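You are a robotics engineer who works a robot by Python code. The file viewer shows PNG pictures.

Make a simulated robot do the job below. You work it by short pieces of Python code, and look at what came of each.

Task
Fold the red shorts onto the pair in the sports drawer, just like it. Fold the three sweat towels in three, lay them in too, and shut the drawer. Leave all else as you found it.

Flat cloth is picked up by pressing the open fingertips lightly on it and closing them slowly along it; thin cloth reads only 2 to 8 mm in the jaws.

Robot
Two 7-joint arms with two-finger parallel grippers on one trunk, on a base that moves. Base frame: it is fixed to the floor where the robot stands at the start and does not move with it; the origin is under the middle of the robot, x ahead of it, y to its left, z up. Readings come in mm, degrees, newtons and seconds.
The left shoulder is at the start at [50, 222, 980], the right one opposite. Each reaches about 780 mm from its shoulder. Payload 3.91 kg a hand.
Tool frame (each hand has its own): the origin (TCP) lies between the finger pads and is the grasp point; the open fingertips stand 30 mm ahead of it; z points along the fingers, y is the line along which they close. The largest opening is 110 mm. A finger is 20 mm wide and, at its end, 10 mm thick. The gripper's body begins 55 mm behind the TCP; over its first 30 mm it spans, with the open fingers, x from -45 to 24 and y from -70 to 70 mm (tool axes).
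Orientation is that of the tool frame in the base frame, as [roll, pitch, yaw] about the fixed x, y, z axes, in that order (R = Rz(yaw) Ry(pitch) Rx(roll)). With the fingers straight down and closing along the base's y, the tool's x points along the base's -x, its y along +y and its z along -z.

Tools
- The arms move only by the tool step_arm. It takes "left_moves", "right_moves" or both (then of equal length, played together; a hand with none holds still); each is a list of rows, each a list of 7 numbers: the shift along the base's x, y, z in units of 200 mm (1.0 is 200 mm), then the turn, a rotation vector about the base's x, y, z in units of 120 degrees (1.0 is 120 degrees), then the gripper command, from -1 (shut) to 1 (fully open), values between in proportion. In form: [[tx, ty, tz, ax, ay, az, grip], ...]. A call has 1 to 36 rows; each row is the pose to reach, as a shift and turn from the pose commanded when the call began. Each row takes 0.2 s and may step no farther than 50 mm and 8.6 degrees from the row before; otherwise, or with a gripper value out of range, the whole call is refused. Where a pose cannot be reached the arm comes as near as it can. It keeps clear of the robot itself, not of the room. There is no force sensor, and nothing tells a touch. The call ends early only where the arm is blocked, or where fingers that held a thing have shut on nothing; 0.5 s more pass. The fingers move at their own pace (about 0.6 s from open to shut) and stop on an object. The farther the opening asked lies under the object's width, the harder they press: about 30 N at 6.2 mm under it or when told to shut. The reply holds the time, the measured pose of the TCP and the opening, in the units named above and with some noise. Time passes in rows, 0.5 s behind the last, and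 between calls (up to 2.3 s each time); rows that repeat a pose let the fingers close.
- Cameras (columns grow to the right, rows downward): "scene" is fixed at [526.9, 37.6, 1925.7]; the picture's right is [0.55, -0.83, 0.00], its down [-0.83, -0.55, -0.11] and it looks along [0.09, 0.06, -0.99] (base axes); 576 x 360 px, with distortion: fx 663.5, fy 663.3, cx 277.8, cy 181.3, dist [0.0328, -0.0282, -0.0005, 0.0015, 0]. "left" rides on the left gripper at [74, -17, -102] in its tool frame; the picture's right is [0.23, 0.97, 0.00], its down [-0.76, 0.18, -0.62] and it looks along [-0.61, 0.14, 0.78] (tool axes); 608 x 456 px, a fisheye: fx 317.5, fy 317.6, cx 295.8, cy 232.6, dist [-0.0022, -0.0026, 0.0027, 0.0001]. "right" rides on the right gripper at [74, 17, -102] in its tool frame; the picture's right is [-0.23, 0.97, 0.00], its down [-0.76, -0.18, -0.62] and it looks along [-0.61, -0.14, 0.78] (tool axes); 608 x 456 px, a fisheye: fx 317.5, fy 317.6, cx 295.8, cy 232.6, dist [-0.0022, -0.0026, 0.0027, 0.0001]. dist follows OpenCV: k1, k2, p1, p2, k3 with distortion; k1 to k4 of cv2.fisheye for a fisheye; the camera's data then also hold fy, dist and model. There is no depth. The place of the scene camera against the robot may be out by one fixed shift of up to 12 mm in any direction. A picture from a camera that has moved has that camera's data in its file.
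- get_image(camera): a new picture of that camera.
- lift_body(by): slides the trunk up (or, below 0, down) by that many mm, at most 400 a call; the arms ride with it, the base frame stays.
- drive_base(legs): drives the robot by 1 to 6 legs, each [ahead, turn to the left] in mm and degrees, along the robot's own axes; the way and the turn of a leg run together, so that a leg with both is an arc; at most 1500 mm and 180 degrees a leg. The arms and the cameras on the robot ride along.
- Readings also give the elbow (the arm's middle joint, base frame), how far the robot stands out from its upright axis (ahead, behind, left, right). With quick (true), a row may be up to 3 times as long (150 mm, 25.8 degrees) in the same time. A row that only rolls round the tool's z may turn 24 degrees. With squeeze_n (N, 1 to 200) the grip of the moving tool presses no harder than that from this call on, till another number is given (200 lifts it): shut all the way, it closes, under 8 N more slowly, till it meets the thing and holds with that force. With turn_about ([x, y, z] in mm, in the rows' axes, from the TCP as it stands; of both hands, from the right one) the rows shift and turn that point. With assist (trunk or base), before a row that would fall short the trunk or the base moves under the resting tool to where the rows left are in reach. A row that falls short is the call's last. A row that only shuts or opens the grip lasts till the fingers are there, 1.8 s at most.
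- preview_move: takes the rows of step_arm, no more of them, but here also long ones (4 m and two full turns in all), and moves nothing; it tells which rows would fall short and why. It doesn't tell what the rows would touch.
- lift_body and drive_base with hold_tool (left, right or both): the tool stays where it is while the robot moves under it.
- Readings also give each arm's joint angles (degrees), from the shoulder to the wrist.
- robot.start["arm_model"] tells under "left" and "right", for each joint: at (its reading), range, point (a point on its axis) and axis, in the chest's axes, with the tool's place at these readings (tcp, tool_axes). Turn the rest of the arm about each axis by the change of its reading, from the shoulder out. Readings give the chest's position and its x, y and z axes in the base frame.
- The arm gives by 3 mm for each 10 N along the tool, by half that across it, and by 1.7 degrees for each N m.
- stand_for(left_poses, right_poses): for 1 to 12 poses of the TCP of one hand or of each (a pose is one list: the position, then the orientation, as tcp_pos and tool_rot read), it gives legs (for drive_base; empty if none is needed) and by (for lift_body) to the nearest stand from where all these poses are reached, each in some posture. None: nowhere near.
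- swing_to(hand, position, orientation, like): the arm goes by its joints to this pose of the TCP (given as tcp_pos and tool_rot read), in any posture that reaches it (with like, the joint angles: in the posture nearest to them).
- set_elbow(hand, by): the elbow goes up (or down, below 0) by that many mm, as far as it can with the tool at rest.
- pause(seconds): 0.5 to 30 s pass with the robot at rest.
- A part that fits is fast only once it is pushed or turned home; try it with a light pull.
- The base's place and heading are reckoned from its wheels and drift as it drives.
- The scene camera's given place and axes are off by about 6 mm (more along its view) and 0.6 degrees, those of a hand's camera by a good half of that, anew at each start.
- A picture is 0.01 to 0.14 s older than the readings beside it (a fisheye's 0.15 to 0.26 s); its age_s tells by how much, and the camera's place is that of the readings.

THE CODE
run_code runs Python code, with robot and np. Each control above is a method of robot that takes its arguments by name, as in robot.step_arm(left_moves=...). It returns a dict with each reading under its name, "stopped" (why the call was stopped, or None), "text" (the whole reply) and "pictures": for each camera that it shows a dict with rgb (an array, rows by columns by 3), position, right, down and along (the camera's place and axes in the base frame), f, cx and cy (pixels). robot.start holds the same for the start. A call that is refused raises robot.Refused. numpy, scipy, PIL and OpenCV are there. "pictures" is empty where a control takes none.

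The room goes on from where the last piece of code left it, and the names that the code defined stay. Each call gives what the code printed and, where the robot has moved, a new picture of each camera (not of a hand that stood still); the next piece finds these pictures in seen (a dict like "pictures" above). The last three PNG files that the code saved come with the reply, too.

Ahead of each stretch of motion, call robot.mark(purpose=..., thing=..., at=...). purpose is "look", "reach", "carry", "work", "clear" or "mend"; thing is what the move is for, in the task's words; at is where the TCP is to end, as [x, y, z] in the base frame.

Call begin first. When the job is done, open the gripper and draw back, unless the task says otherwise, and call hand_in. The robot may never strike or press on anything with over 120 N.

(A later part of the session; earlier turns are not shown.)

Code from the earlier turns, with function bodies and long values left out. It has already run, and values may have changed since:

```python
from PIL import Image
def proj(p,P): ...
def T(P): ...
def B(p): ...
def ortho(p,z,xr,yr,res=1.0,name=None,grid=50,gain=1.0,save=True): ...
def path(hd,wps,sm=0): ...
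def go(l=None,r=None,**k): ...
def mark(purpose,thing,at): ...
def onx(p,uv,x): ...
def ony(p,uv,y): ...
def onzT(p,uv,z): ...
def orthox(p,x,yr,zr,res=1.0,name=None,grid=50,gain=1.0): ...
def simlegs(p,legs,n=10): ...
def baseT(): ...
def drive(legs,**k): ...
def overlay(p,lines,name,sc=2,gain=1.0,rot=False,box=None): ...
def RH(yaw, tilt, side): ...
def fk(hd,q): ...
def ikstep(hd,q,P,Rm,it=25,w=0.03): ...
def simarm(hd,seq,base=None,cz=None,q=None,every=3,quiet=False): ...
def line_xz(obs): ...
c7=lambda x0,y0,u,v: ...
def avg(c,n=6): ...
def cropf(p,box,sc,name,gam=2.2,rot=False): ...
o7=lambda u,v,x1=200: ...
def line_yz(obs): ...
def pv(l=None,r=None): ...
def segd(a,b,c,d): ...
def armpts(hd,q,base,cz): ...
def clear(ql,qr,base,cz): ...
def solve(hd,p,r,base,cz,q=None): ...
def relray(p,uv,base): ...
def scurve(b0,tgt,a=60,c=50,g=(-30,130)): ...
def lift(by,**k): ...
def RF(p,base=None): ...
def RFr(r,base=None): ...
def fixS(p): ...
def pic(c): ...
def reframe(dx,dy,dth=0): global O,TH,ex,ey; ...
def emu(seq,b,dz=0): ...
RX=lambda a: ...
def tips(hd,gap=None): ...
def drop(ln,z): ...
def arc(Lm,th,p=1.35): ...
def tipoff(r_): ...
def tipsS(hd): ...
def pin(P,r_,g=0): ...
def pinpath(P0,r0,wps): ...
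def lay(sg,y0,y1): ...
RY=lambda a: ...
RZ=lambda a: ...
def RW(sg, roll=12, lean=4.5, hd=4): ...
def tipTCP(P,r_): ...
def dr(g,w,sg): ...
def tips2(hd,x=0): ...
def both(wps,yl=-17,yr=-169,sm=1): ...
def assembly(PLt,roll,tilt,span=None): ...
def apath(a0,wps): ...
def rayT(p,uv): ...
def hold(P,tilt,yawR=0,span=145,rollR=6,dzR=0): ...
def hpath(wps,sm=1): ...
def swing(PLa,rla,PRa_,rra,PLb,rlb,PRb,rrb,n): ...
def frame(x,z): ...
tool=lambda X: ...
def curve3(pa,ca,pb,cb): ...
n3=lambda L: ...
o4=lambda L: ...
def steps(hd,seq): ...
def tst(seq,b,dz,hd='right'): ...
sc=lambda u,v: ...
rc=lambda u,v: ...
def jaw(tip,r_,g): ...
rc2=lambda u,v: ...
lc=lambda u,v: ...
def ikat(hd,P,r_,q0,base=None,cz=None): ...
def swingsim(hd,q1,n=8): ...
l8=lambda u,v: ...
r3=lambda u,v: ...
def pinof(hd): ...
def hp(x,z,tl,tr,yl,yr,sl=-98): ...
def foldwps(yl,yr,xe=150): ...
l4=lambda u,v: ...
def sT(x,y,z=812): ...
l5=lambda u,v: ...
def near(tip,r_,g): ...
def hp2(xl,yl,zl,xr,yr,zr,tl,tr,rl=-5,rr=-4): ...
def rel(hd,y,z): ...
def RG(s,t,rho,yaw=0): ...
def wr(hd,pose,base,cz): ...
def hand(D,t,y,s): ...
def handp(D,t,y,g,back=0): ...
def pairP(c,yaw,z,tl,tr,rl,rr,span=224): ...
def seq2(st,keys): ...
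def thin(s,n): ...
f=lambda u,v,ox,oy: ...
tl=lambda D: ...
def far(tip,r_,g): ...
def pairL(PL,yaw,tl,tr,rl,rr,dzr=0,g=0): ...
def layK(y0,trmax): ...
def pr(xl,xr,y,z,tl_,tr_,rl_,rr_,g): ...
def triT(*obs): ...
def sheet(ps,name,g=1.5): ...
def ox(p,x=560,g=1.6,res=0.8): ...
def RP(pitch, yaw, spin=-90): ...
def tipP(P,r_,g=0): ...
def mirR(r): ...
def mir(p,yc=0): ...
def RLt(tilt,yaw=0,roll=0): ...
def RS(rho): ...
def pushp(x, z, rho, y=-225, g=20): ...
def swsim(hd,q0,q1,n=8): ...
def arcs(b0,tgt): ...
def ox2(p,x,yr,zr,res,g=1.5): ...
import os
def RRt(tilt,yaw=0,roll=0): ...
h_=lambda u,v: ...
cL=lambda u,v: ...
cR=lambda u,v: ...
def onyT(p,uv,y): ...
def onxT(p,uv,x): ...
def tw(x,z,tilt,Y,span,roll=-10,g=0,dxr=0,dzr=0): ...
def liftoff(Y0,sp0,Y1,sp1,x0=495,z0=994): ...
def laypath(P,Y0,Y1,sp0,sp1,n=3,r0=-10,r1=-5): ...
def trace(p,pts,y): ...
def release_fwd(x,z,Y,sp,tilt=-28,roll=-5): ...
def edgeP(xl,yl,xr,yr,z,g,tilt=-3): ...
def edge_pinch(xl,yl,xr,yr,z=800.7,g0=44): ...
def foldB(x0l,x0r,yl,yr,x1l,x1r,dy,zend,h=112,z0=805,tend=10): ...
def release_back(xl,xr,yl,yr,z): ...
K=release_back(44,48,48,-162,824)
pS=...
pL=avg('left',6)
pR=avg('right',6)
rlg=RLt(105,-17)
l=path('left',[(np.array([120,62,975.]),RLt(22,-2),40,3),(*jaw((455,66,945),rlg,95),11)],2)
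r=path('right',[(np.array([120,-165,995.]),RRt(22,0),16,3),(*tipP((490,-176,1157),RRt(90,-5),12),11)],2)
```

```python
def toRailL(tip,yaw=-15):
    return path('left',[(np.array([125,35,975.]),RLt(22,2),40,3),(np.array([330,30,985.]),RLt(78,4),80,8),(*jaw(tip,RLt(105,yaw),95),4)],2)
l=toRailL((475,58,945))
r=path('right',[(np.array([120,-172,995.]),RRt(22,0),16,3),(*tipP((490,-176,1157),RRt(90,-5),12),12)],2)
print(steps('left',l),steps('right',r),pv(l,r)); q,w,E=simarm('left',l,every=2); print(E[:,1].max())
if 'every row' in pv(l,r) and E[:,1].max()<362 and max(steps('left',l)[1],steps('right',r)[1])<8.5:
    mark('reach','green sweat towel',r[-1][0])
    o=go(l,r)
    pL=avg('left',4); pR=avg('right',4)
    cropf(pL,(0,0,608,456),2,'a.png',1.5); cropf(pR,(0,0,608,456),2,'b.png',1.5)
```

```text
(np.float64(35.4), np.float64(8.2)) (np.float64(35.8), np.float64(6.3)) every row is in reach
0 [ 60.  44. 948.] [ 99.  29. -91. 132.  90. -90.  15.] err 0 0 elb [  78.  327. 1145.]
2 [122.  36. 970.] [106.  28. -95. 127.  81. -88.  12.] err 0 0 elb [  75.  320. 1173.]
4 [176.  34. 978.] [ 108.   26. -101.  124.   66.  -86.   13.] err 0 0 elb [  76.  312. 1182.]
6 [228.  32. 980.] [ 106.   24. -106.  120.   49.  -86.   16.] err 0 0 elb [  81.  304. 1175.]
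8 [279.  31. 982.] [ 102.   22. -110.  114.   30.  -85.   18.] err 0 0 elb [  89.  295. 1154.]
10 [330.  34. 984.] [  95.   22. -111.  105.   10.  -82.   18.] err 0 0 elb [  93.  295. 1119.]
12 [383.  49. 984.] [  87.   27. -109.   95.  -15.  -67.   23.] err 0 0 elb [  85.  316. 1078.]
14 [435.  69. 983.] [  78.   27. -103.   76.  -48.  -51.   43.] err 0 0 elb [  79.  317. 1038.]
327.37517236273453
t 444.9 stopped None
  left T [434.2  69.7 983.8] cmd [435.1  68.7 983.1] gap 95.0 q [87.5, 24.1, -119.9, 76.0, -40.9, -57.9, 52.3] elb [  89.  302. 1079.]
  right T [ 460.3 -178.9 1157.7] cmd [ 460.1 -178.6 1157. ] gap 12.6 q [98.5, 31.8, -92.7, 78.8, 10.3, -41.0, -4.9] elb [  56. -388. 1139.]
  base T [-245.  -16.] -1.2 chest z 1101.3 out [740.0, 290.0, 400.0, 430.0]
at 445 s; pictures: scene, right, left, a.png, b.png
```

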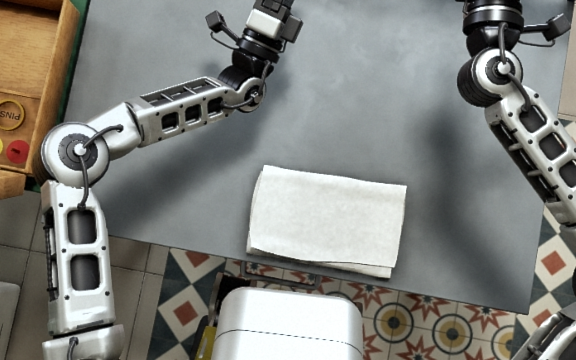

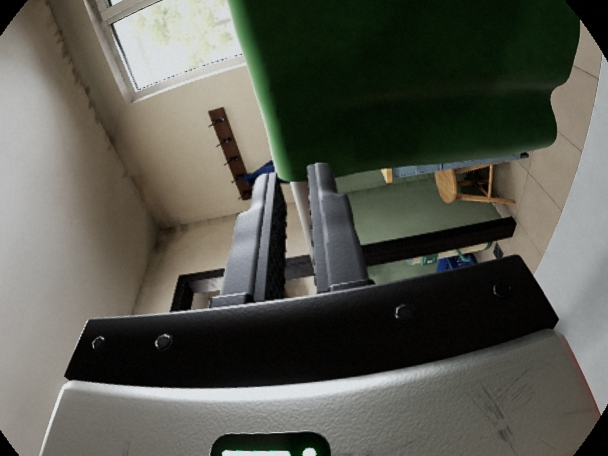

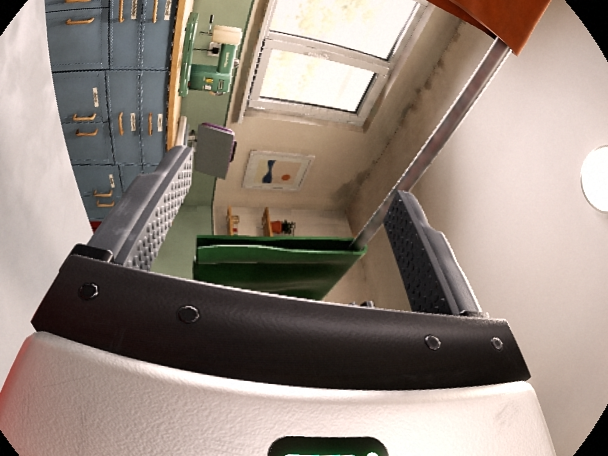

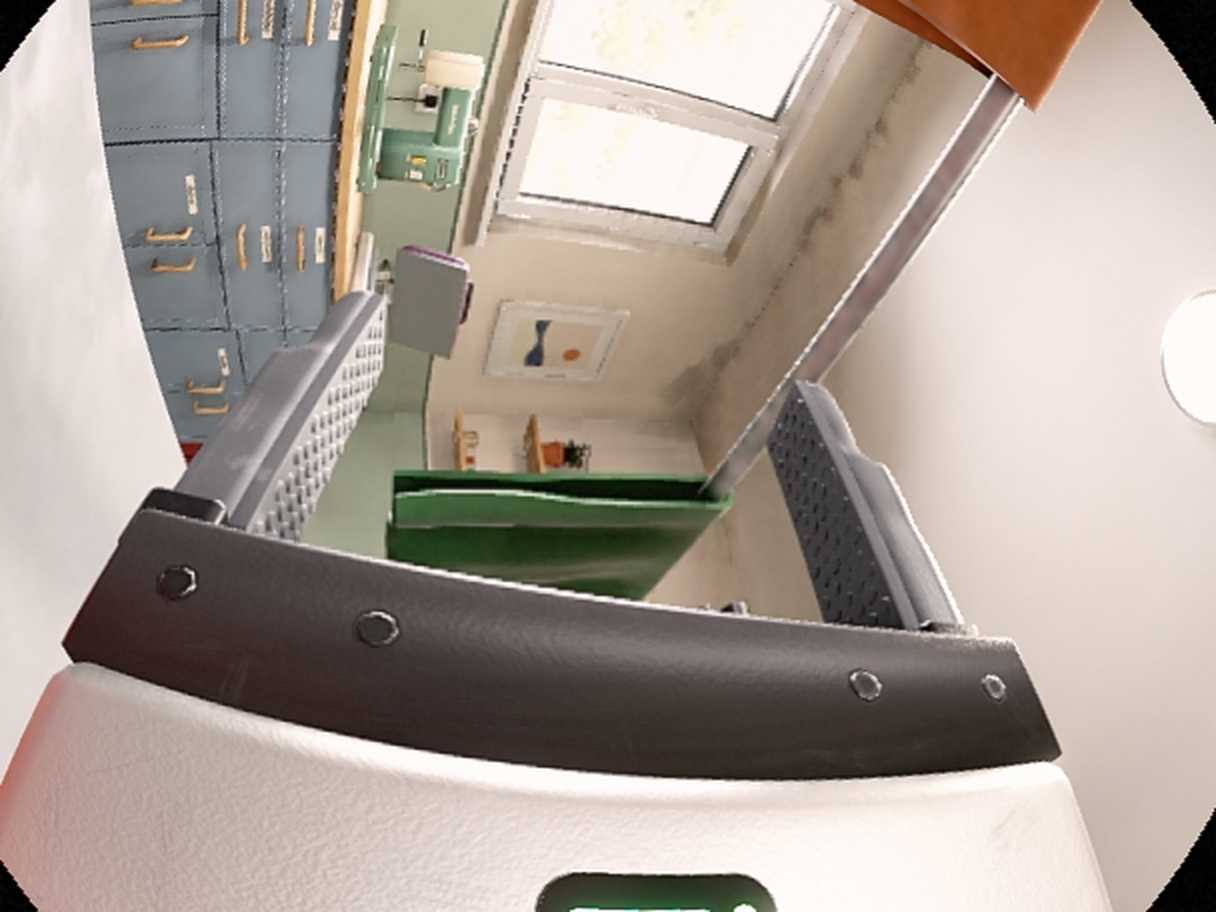

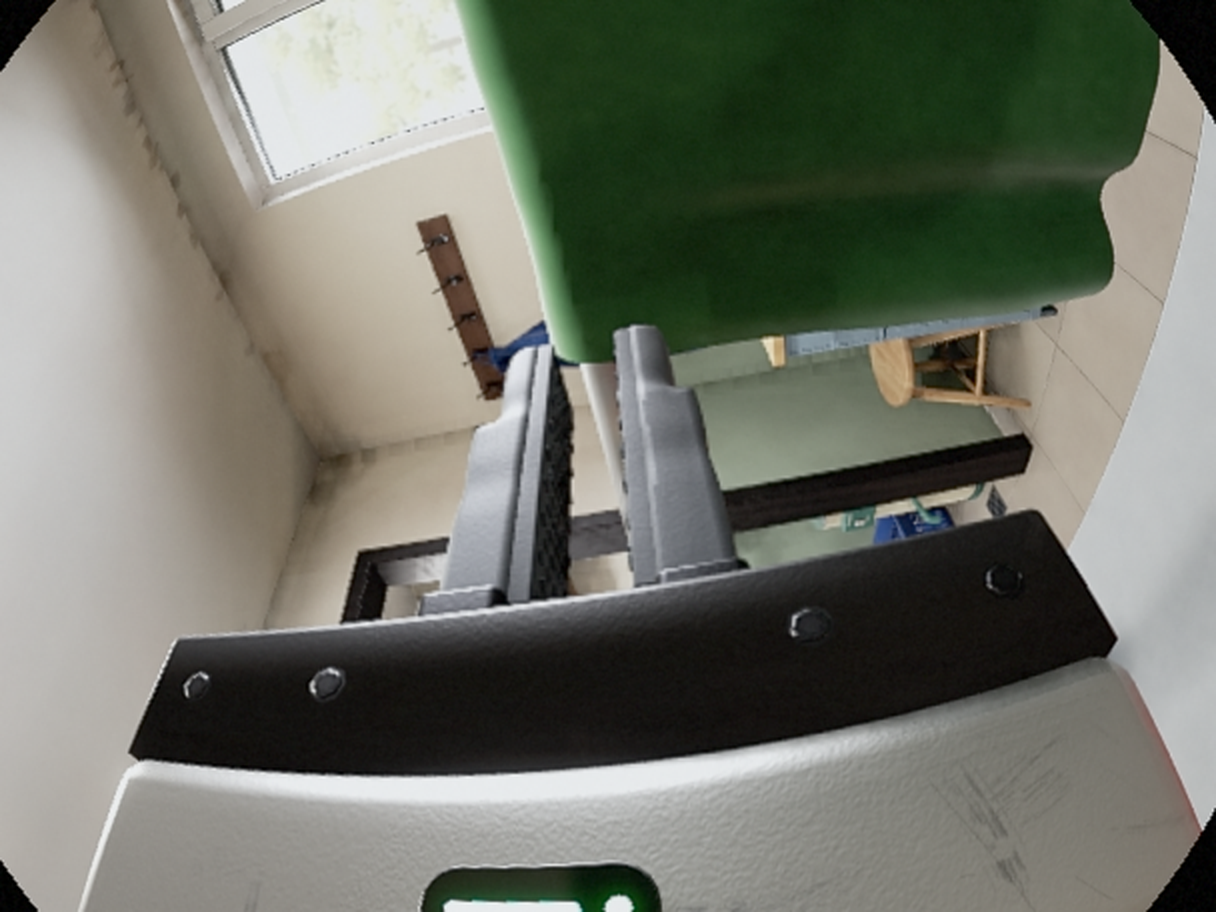

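```python
print(T(pL['position']),T(pR['position']))
for uv in[(582,368),(613,368),(598,368),(597,425),(620,425)]: print('R',uv,onxT(pR,h_(*uv),560).round(1))
for uv in[(1003,97),(900,250),(822,355),(735,465)]: print('L',uv,[onzT(pL,h_(*uv),z)[0].round(1) for z in(1156,1158)])
print('L edges',onzT(pL,h_(886,243),1157)[0].round(1),onzT(pL,h_(912,260),1157)[0].round(1))
orthox(pR,560,(-220,0),(1110,1200),0.2,'a.png',gain=1.5); ortho(pL,1157,(510,610),(-200,200),0.35,'b.png',gain=1.3)
ortho(pS if False else avg('scene',4),814,(-50,250),(-250,150),0.4,'c.png',gain=1.0)
```

```text
[363.56886662 165.57131912 940.6       ] [ 365.76423963 -260.71119323 1140.7       ]
R (582, 368) [ 560.  -130.6 1171. ]
R (613, 368) [ 560.  -127.9 1159.8]
R (598, 368) [ 560.  -129.2 1165.2]
R (597, 425) [ 560.  -102.5 1171.7]
R (620, 425) [ 560.  -100.3 1162.8]
L (1003, 97) [array([ 553.6,  152.5, 1156. ]), array([ 555.3,  152.4, 1158. ])]
L (900, 250) [array([ 553.2,   65.7, 1156. ]), array([ 554.9,   64.8, 1158. ])]
L (822, 355) [array([ 554. ,   -6.8, 1156. ]), array([ 555.7,   -8.4, 1158. ])]
L (735, 465) [array([ 555.5, -108.6, 1156. ]), array([ 557.3, -111.2, 1158. ])]
L edges [ 563.7   61.5 1157. ] [ 544.8   67.1 1157. ]
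at 445 s; pictures: a.png, b.png, c.png
```

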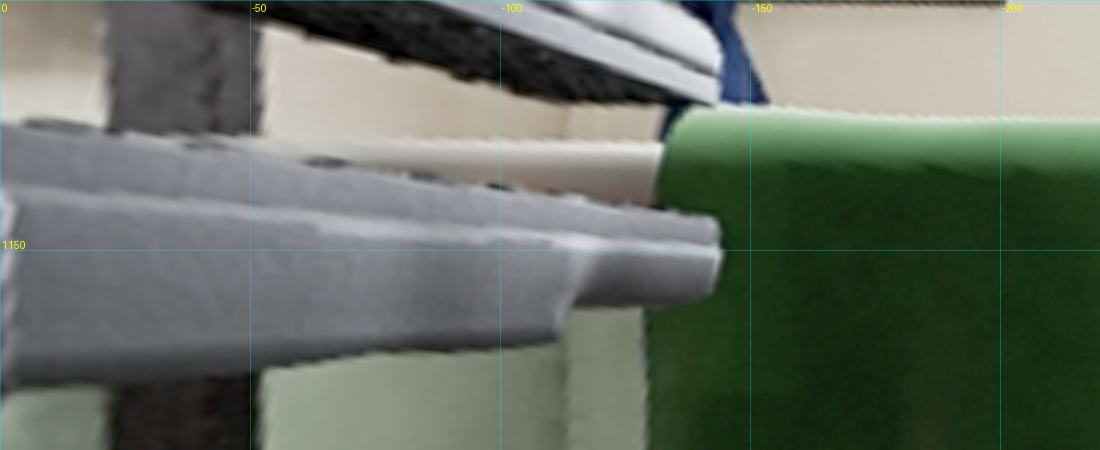

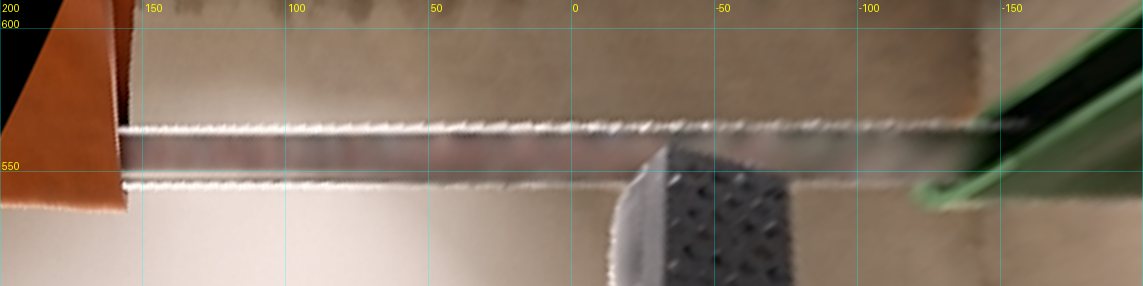

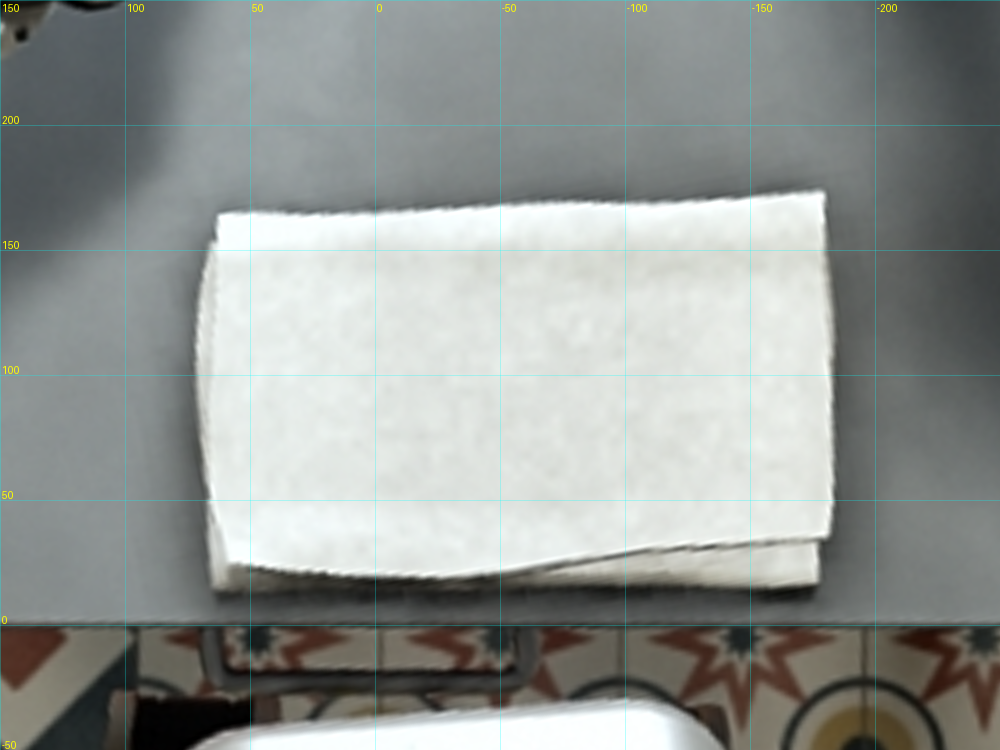

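```python
def railP(hd,y,yaw,pen,z=1162):
    r_=(RLt if hd=='left' else RRt)(90,-yaw); x=550.5-0.011*y+pen-10*np.sin(np.radians(abs(yaw)))
    return tipP((x,y,z),r_,12.6)
r=[railP('right',-172,6,p) for p in(-35,-14,-3,3)]
print(steps('right',r),pv(None,r+[railP('right',20,19,3)]))
mark('reach','green sweat towel',r[-1][0])
o=go(None,r)
print(T(o['right_tcp_pos'])-r[-1][0])
pL=avg('left',4); pR=avg('right',4)
cropf(pR,(200,80,420,280),4,'b.png',1.6); cropf(pL,(290,190,450,320),6,'a.png',1.6)
```

```text
(np.float64(27.1), np.float64(1.0)) every row is in reach
t 446.0 stopped None
  left T [433.2  69.4 984.9] cmd [435.1  68.7 983.1] gap 95.0 q [87.5, 24.2, -119.9, 76.1, -40.7, -58.0, 52.1] elb [  89.  302. 1079.]
  right T [ 520.9 -175.  1162.7] cmd [ 524.5 -175.1 1162. ] gap 13.0 q [97.9, 20.2, -93.0, 54.0, 14.6, -27.0, -9.5] elb [  80. -333. 1139.]
  base T [-245.  -16.] -1.2 chest z 1101.2 out [800.0, 290.0, 400.0, 370.0]
[-3.60665691  0.08754729  0.7       ]
at 447 s; pictures: scene, right, b.png, a.png
```

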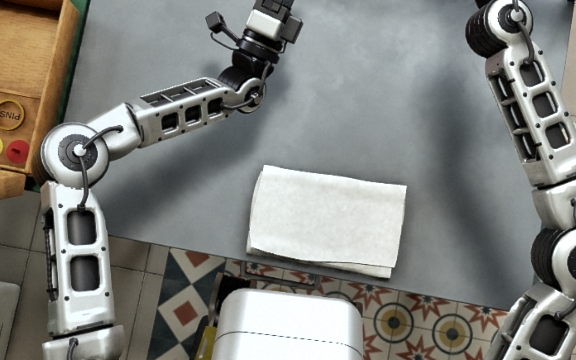

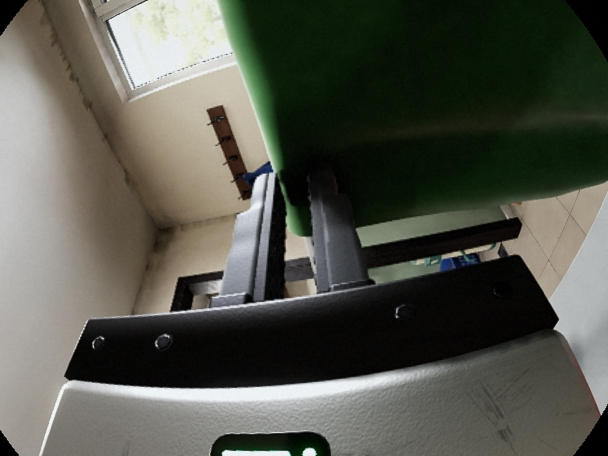

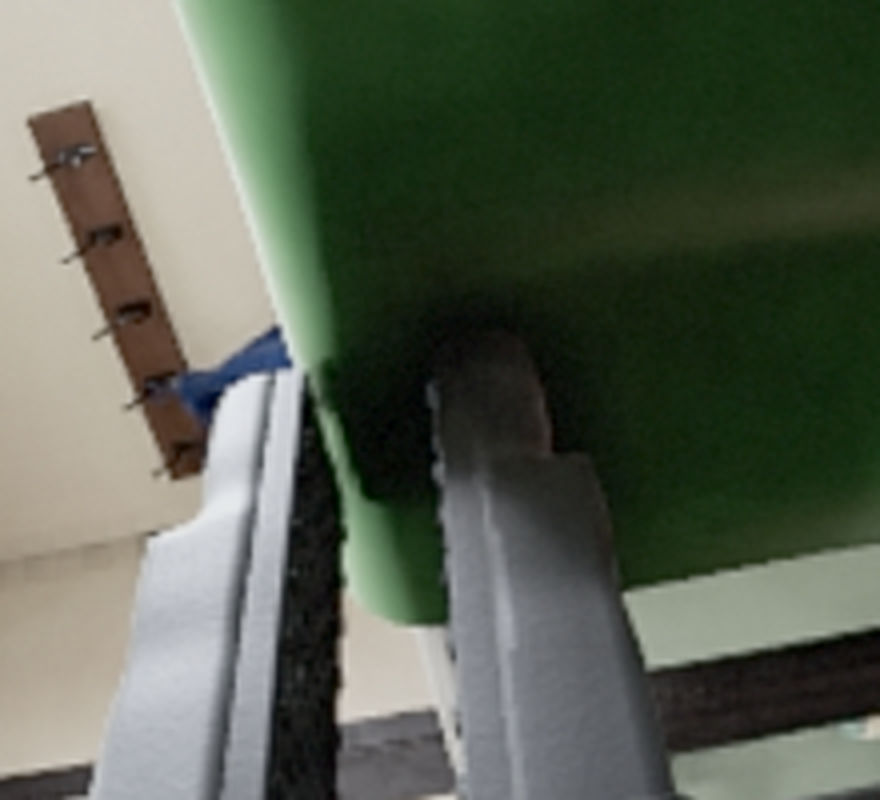

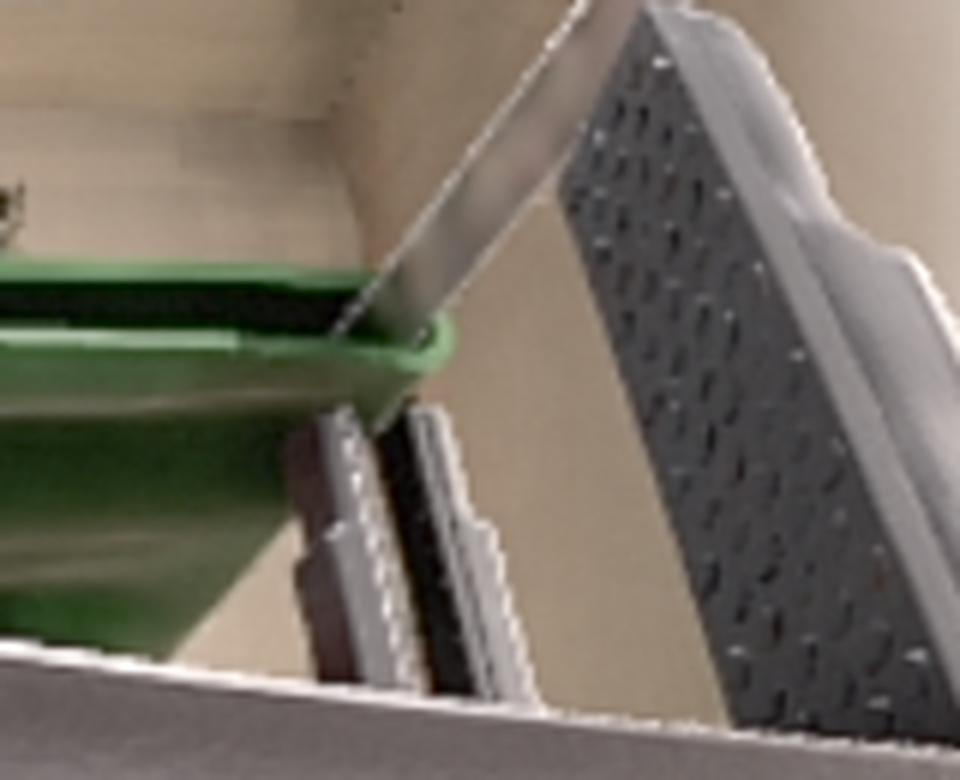

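```python
ss=[0.03,0.1,0.21,0.34,0.48,0.62,0.75,0.87,0.96,1.0]
r=[railP('right',-172+195*s,6+13*s,2) for s in ss]
print(steps('right',r),pv(None,r))
mark('carry','green sweat towel',r[-1][0])
if 'every row' in pv(None,r):
    o=go(None,r); print(T(o['right_tcp_pos'])-r[-1][0])
    pL=avg('left',4); pR=avg('right',4)
    cropf(pL,(0,0,608,456),2,'a.png',1.6); cropf(pR,(0,0,608,456),2,'b.png',1.6)
```

```text
(np.float64(26.4), np.float64(1.8)) every row is in reach
t 449.3 stopped None
  left T [434.3  69.7 983.9] cmd [435.1  68.7 983.1] gap 95.0 q [87.5, 24.2, -119.9, 76.1, -40.7, -58.0, 52.1] elb [  89.  302. 1079.]
  right T [ 520.1   13.1 1162. ] cmd [ 520.6   13.2 1162. ] gap 13.0 q [97.8, -7.3, -95.1, 27.7, 24.0, -15.3, -15.5] elb [  90. -191. 1139.]
  base T [-245.  -16.] -1.2 chest z 1101.1 out [800.0, 290.0, 400.0, 290.0]
[-0.5057543  -0.11563088  0.        ]
at 450 s; pictures: scene, right, a.png, b.png
```

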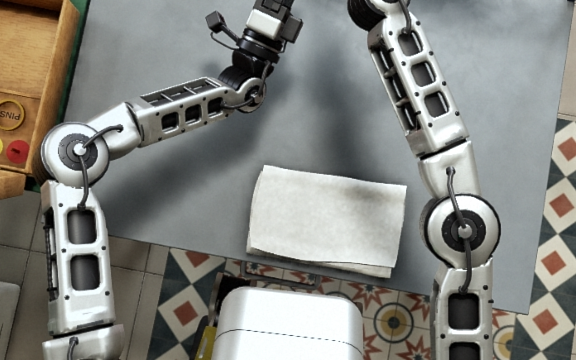

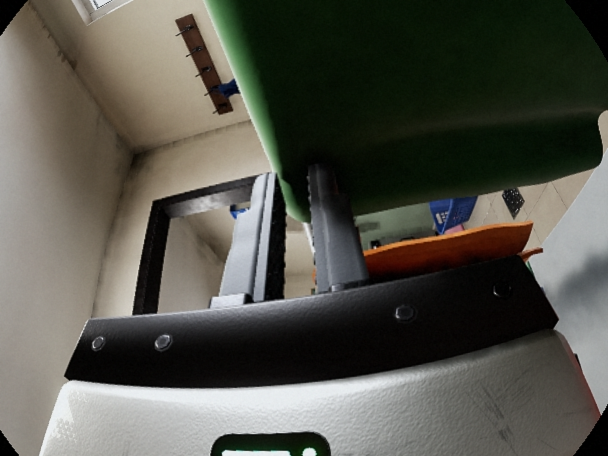

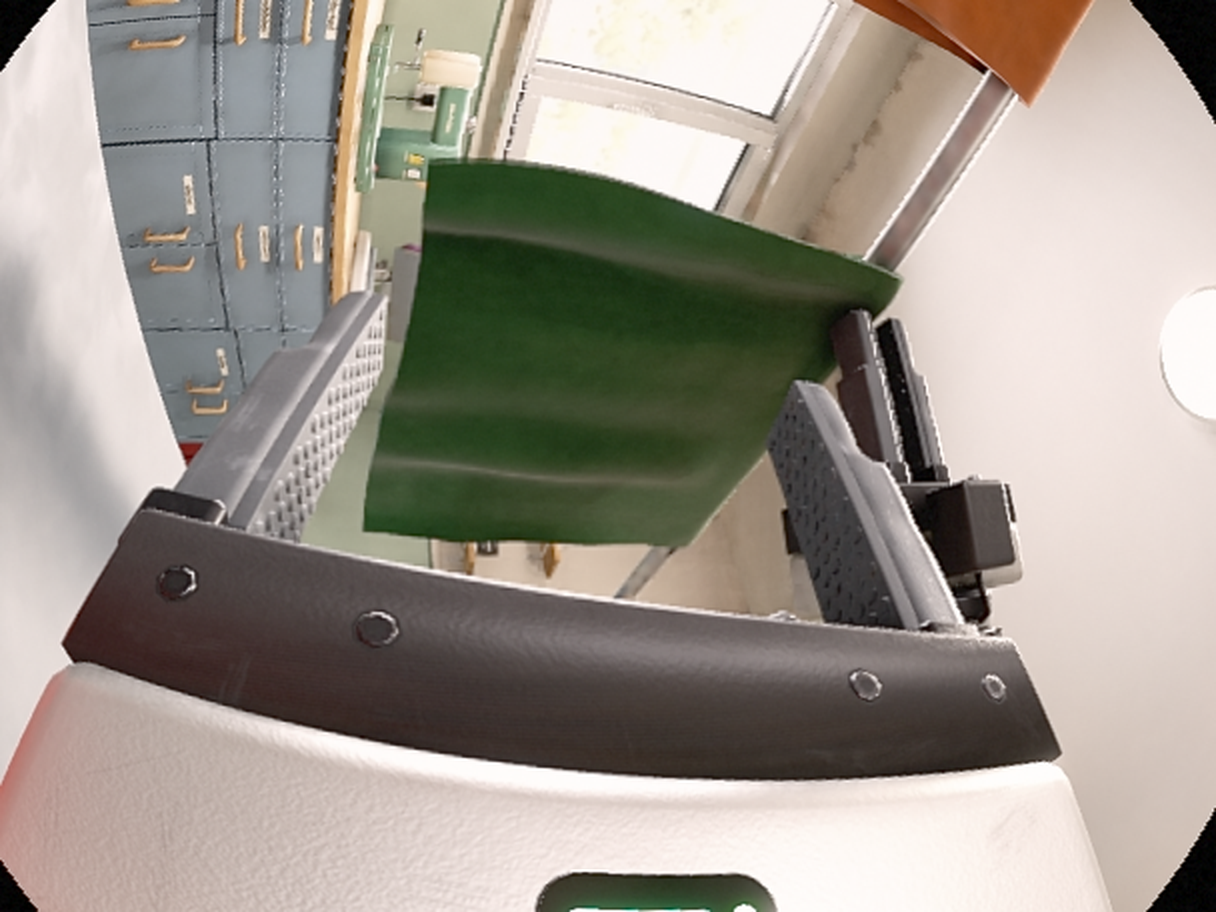

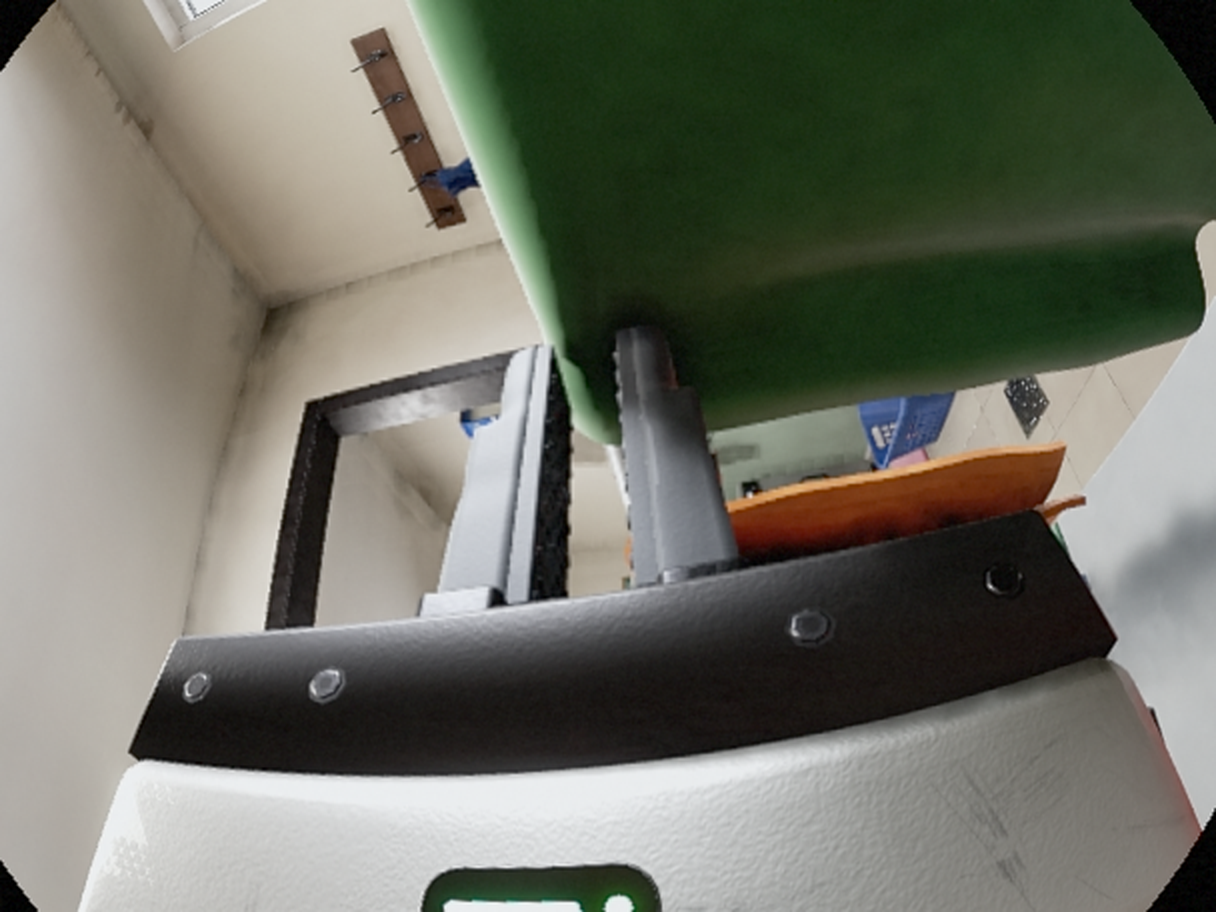

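```python
L0=pL
r=path('right',[(*railP('right',18,19,-18),1),(np.array([470,-20,1145.]),RRt(92,-16),30,2),(*jaw((485,-168,938),RRt(105,-6),95),6)],1)
print(steps('right',r),pv(None,r)); simarm('right',r,every=2)
mark('reach','green sweat towel',r[-1][0])
if 'every row' in pv(None,r):
    o=go(None,r)
    pL=avg('left',4); pR=avg('right',4)
    cropf(pL,(0,0,608,456),2,'a.png',1.8); cropf(pR,(0,0,608,456),2,'b.png',1.8)
```

```text
(np.float64(38.2), np.float64(2.7)) every row is in reach
0 [ 502.    6. 1160.] [ 97.   2. -90.  45.  14. -24. -10.] err 0 0 elb [  97. -234. 1135.]
2 [ 473.  -23. 1140.] [ 91.  12. -85.  64.   2. -35.  -5.] err 0 0 elb [  95. -286. 1108.]
4 [ 461.  -71. 1089.] [ 80.  19. -81.  73. -17. -39.   3.] err 0 0 elb [  82. -325. 1057.]
6 [ 453. -122. 1032.] [ 69.  25. -77.  76. -37. -40.  14.] err 0 0 elb [  60. -352. 1007.]
8 [ 444. -172.  976.] [ 60.  28. -74.  73. -58. -41.  29.] err 0 0 elb [  36. -366.  969.]
t 452.8 stopped None
  left T [434.4  69.4 983.9] cmd [435.1  68.7 983.1] gap 95.0 q [87.4, 24.1, -119.9, 75.9, -40.8, -58.0, 52.2] elb [  89.  302. 1079.]
  right T [ 444.3 -172.5  977.2] cmd [ 444.  -172.3  976.1] gap 95.0 q [67.5, 28.3, -86.9, 72.0, -52.7, -47.0, 35.2] elb [  47. -371.  999.]
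  base T [-245.  -16.] -1.2 chest z 1102.2 out [740.0, 290.0, 400.0, 410.0]
at 453 s; pictures: scene, right, a.png, b.png
```

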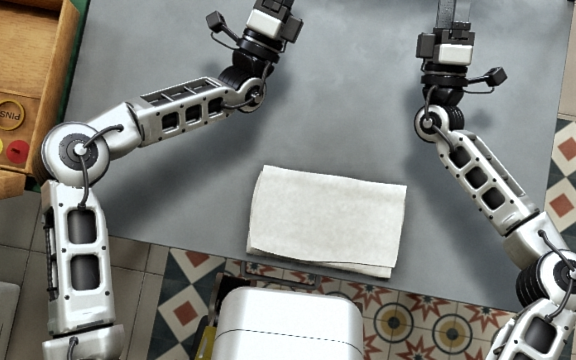

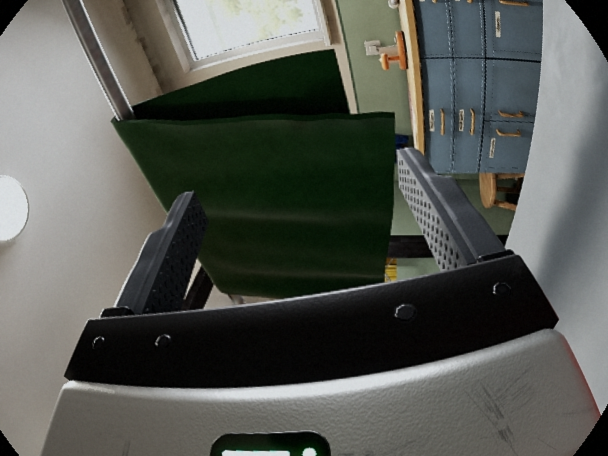

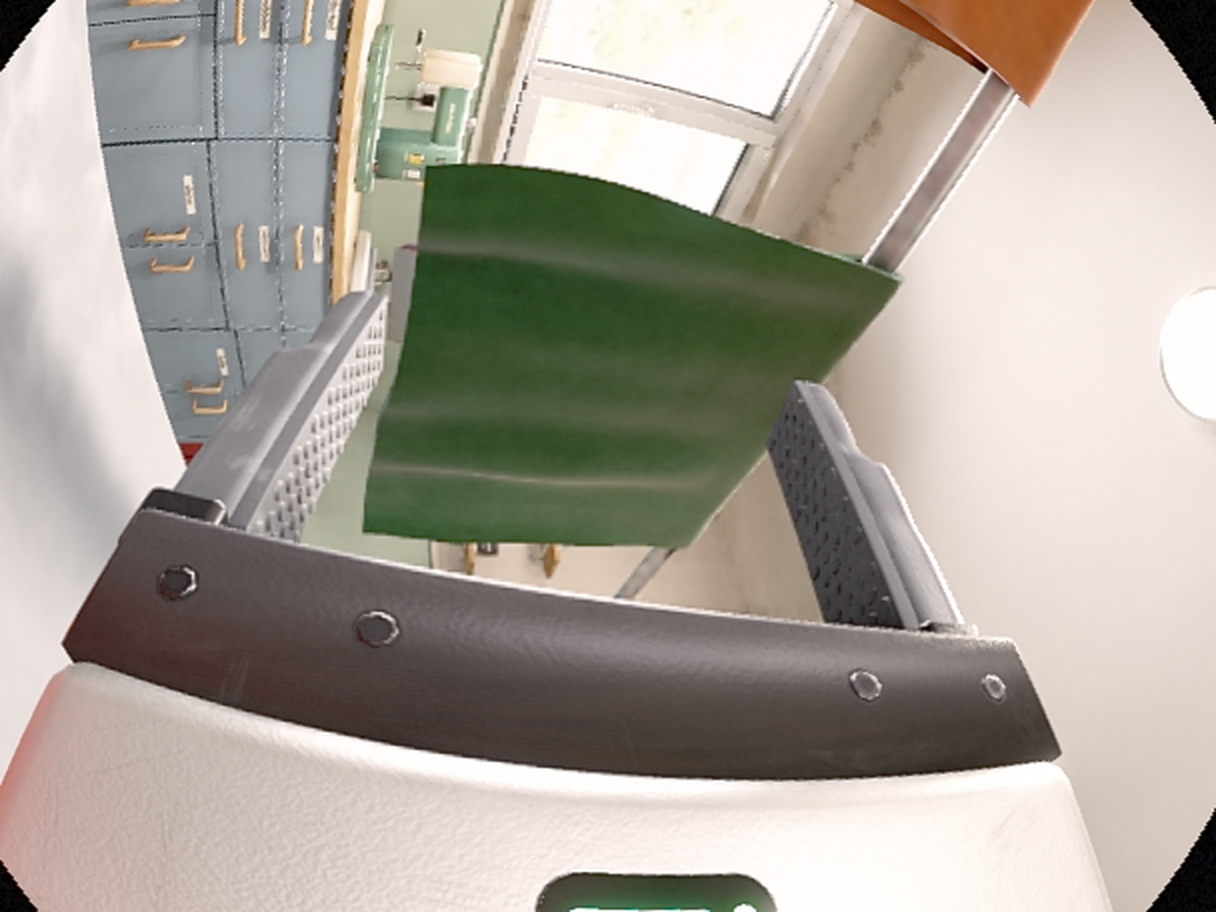

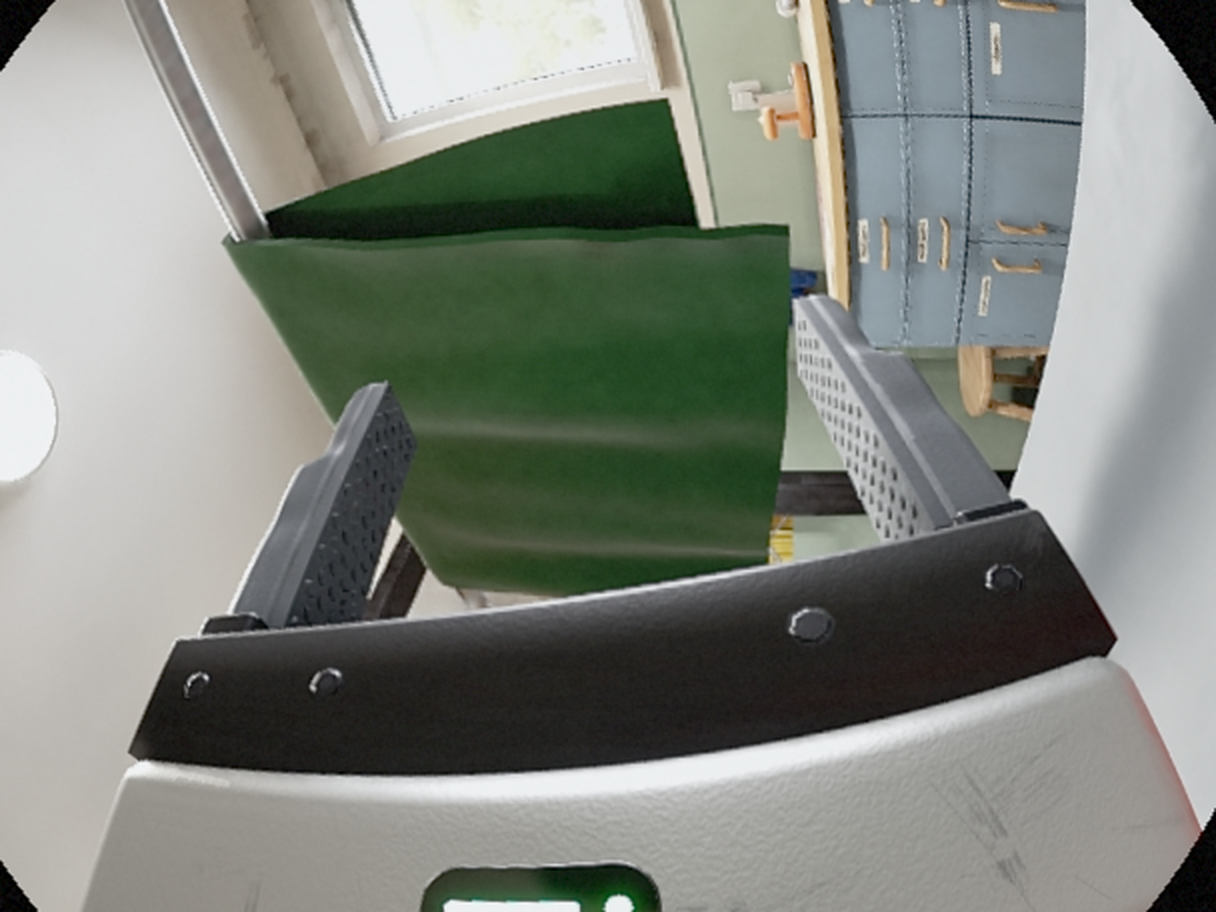

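```python
L1_,R1_=pL,pR
print('FR',triT((pR,h_(789,233)),(pL,h_(364,531))))
print('top R',triT((pR,h_(222,238)),(pL,h_(690,547))),'top L',triT((pL,h_(902,279)),(pR,h_(443,585))))
for x in(530,540,550,560): print(x,'FL',onxT(pL,h_(426,166),x).round(0),'BR',onxT(pR,h_(668,98),x+20).round(0))
Rsl=seen_prev if 'seen_prev' in globals() else None
A_=np.vstack([ox2(pL,540,(-220,110),(910,1010),0.28,2.2),ox2(pR,540,(-220,110),(910,1010),0.28,2.2)]); os.remove('_t.png')
Image.fromarray(A_).save('a.png')
```

```text
FR (array([ 546., -166.,  937.]), [1.2, 1.2])
top R (array([ 549., -206., 1168.]), [1.2, 1.2]) top L (array([ 548.,   53., 1167.]), [2.7, 2.7])
530 FL [530.  74. 951.] BR [ 550. -213.  969.]
540 FL [540.  69. 951.] BR [ 560. -211.  970.]
550 FL [550.  64. 952.] BR [ 570. -208.  972.]
560 FL [560.  58. 952.] BR [ 580. -206.  974.]
at 453 s; pictures: a.png
```

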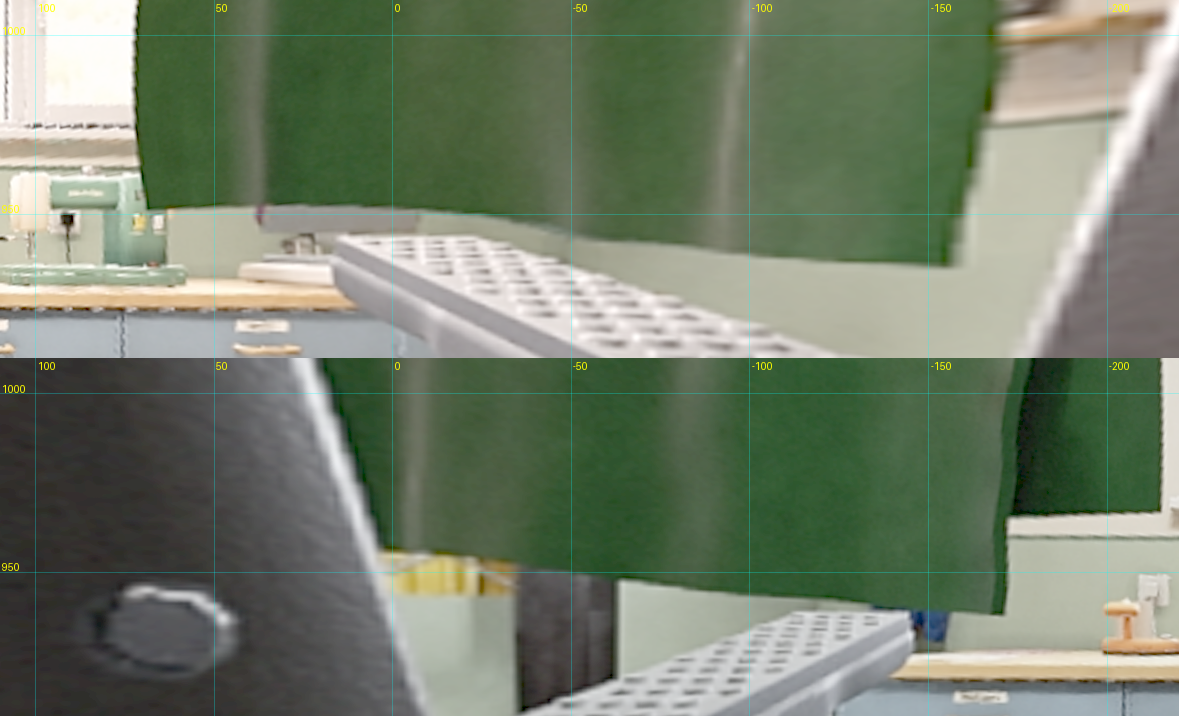

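```python
rl,rr=RLt(105,-14),RRt(103,-7)
l=path('left',[(*jaw((530,47,938),rl,95),2),(*jaw((557,44,939),rl,95),2)],0); r=path('right',[(*jaw((530,-152,925),rr,100),2),(*jaw((568,-148,928),rr,100),2)],0)
print(steps('left',l),steps('right',r),pv(l,r)); print(simarm('right',r,quiet=True)[:2],simarm('left',l,quiet=True)[:2])
mark('reach','green sweat towel',l[-1][0])
if 'every row' in pv(l,r):
    o=go(l,r)
    pL=avg('left',6); pR=avg('right',6)
    cropf(pL,(120,0,460,320),3,'a.png',2.0); cropf(pR,(160,0,500,320),3,'b.png',2.0)
```

```text
(np.float64(28.2), np.float64(0.5)) (np.float64(24.6), np.float64(1.1)) every row is in reach
(array([ 71.01462877,   7.87849761, -85.83121787,  31.31592365,
       -71.03977182, -32.40225522,  60.11118349]), np.float64(4.373627426960364e-13)) (array([  75.91474662,    8.24382834, -102.75319863,   37.43532484,
        -59.56096564,  -38.95530378,   63.45203949]), np.float64(4.412019241299216e-13))
t 454.7 stopped None
  left T [516.2  54.5 978. ] cmd [517.   54.  977.1] gap 95.0 q [81.5, 7.1, -120.0, 38.4, -47.1, -43.6, 68.8] elb [ 101.  215. 1047.]
  right T [ 528.1 -153.   970.3] cmd [ 527.8 -152.9  970. ] gap 100.1 q [72.2, 7.0, -89.2, 30.2, -68.1, -32.9, 60.4] elb [  82. -265. 1010.]
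  base T [-245.  -16.] -1.2 chest z 1100.5 out [820.0, 290.0, 320.0, 300.0]
at 455 s; pictures: scene, right, left, a.png, b.png
```

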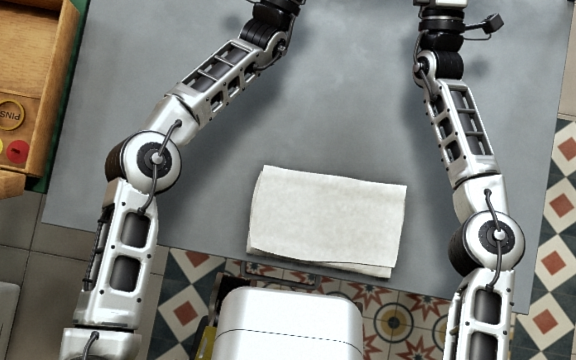

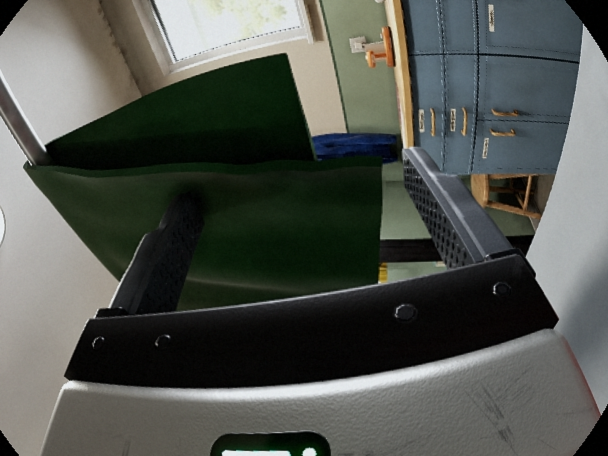

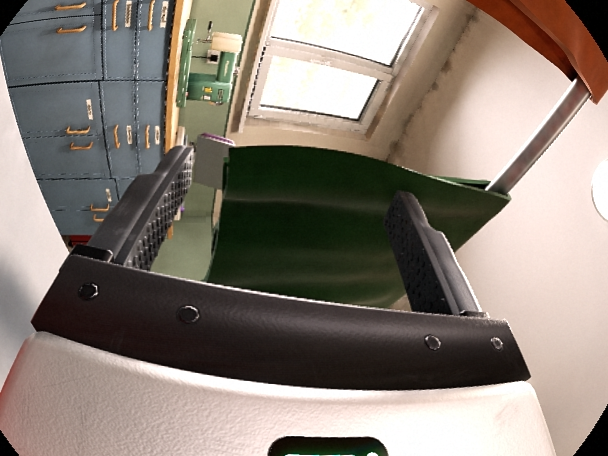

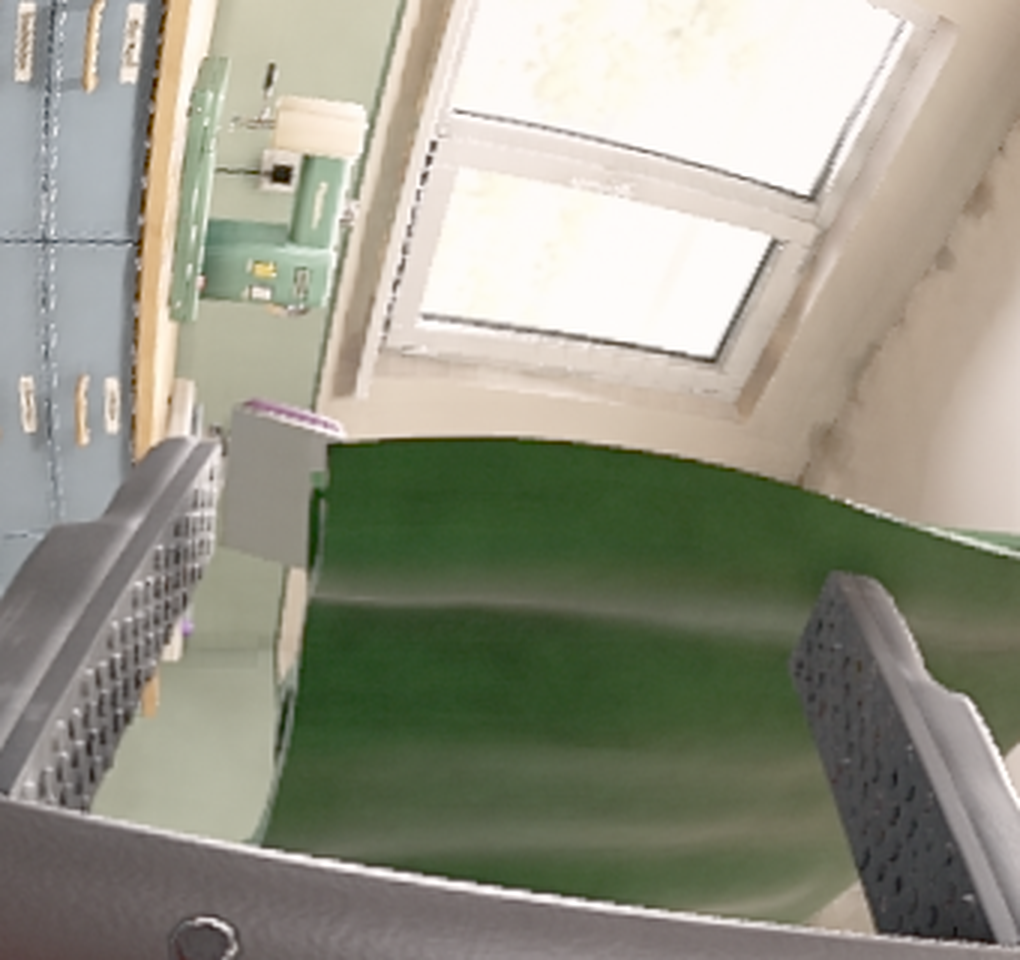

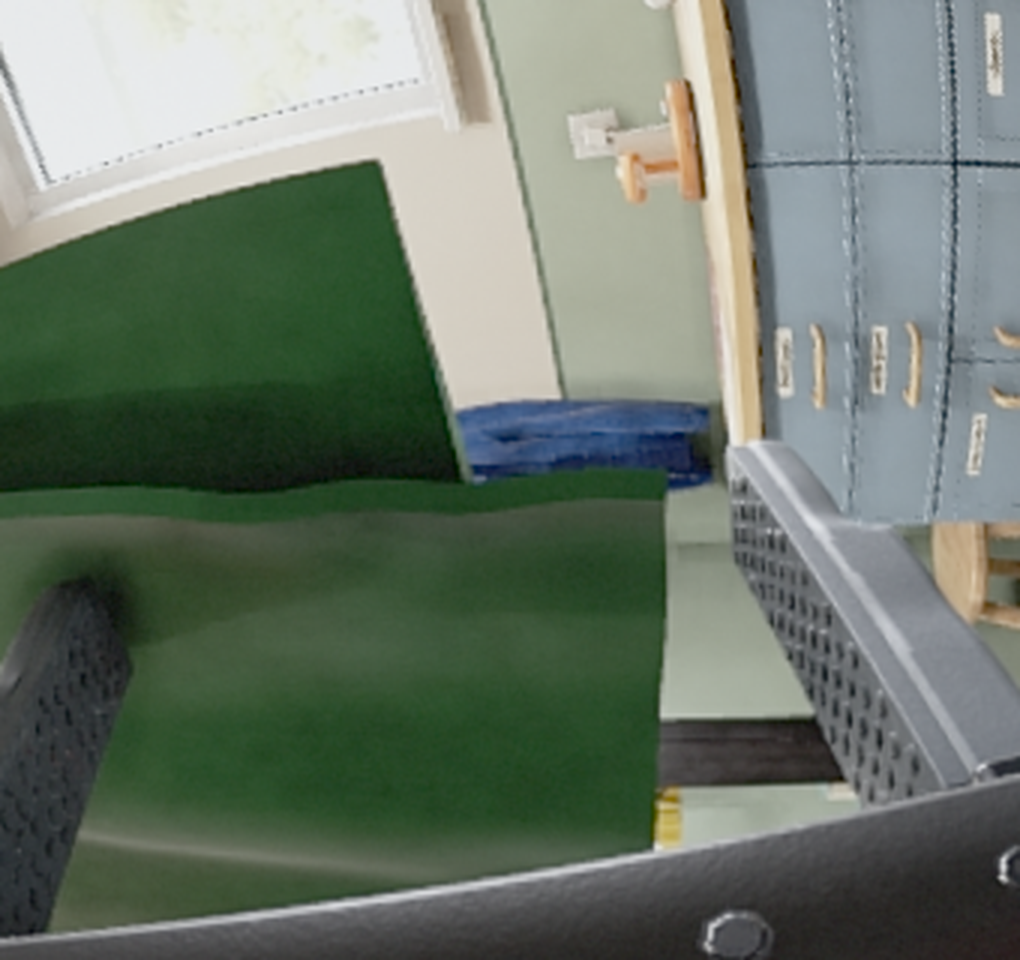

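```python
print('FL',triT((pL,cL(328,446)),(L1_,h_(426,166))),'crest',triT((pL,cL(309,597)),(L1_,h_(418,246))))
print('FR',triT((pR,cR(665,500)),(R1_,h_(789,237))),triT((pR,cR(665,472)),(R1_,h_(789,226))),'BR',triT((pR,cR(382,160)),(R1_,h_(668,98))))
for x in(560,570,580): print('BL',onxT(pL,cL(312,474),x).round(1))
for y in(-163,-166,-169): print(onyT(pR,cR(665,486),y).round(1))
```

```text
FL (array([547.,  65., 952.]), [0.1, 0.1]) crest (array([548.,  32., 953.]), [0.2, 0.2])
FR (array([ 548., -163.,  937.]), [1.3, 1.3]) (array([ 551., -166.,  937.]), [1.3, 1.3]) BR (array([ 609., -200.,  979.]), [0.1, 0.1])
BL [560.   48.6 951.8]
BL [570.   40.  953.3]
BL [580.   31.3 954.7]
[ 551.2 -163.   935.8]
[ 546.8 -166.   935.6]
[ 542.4 -169.   935.5]
at 455 s; pictures: none, as the robot has not moved
```

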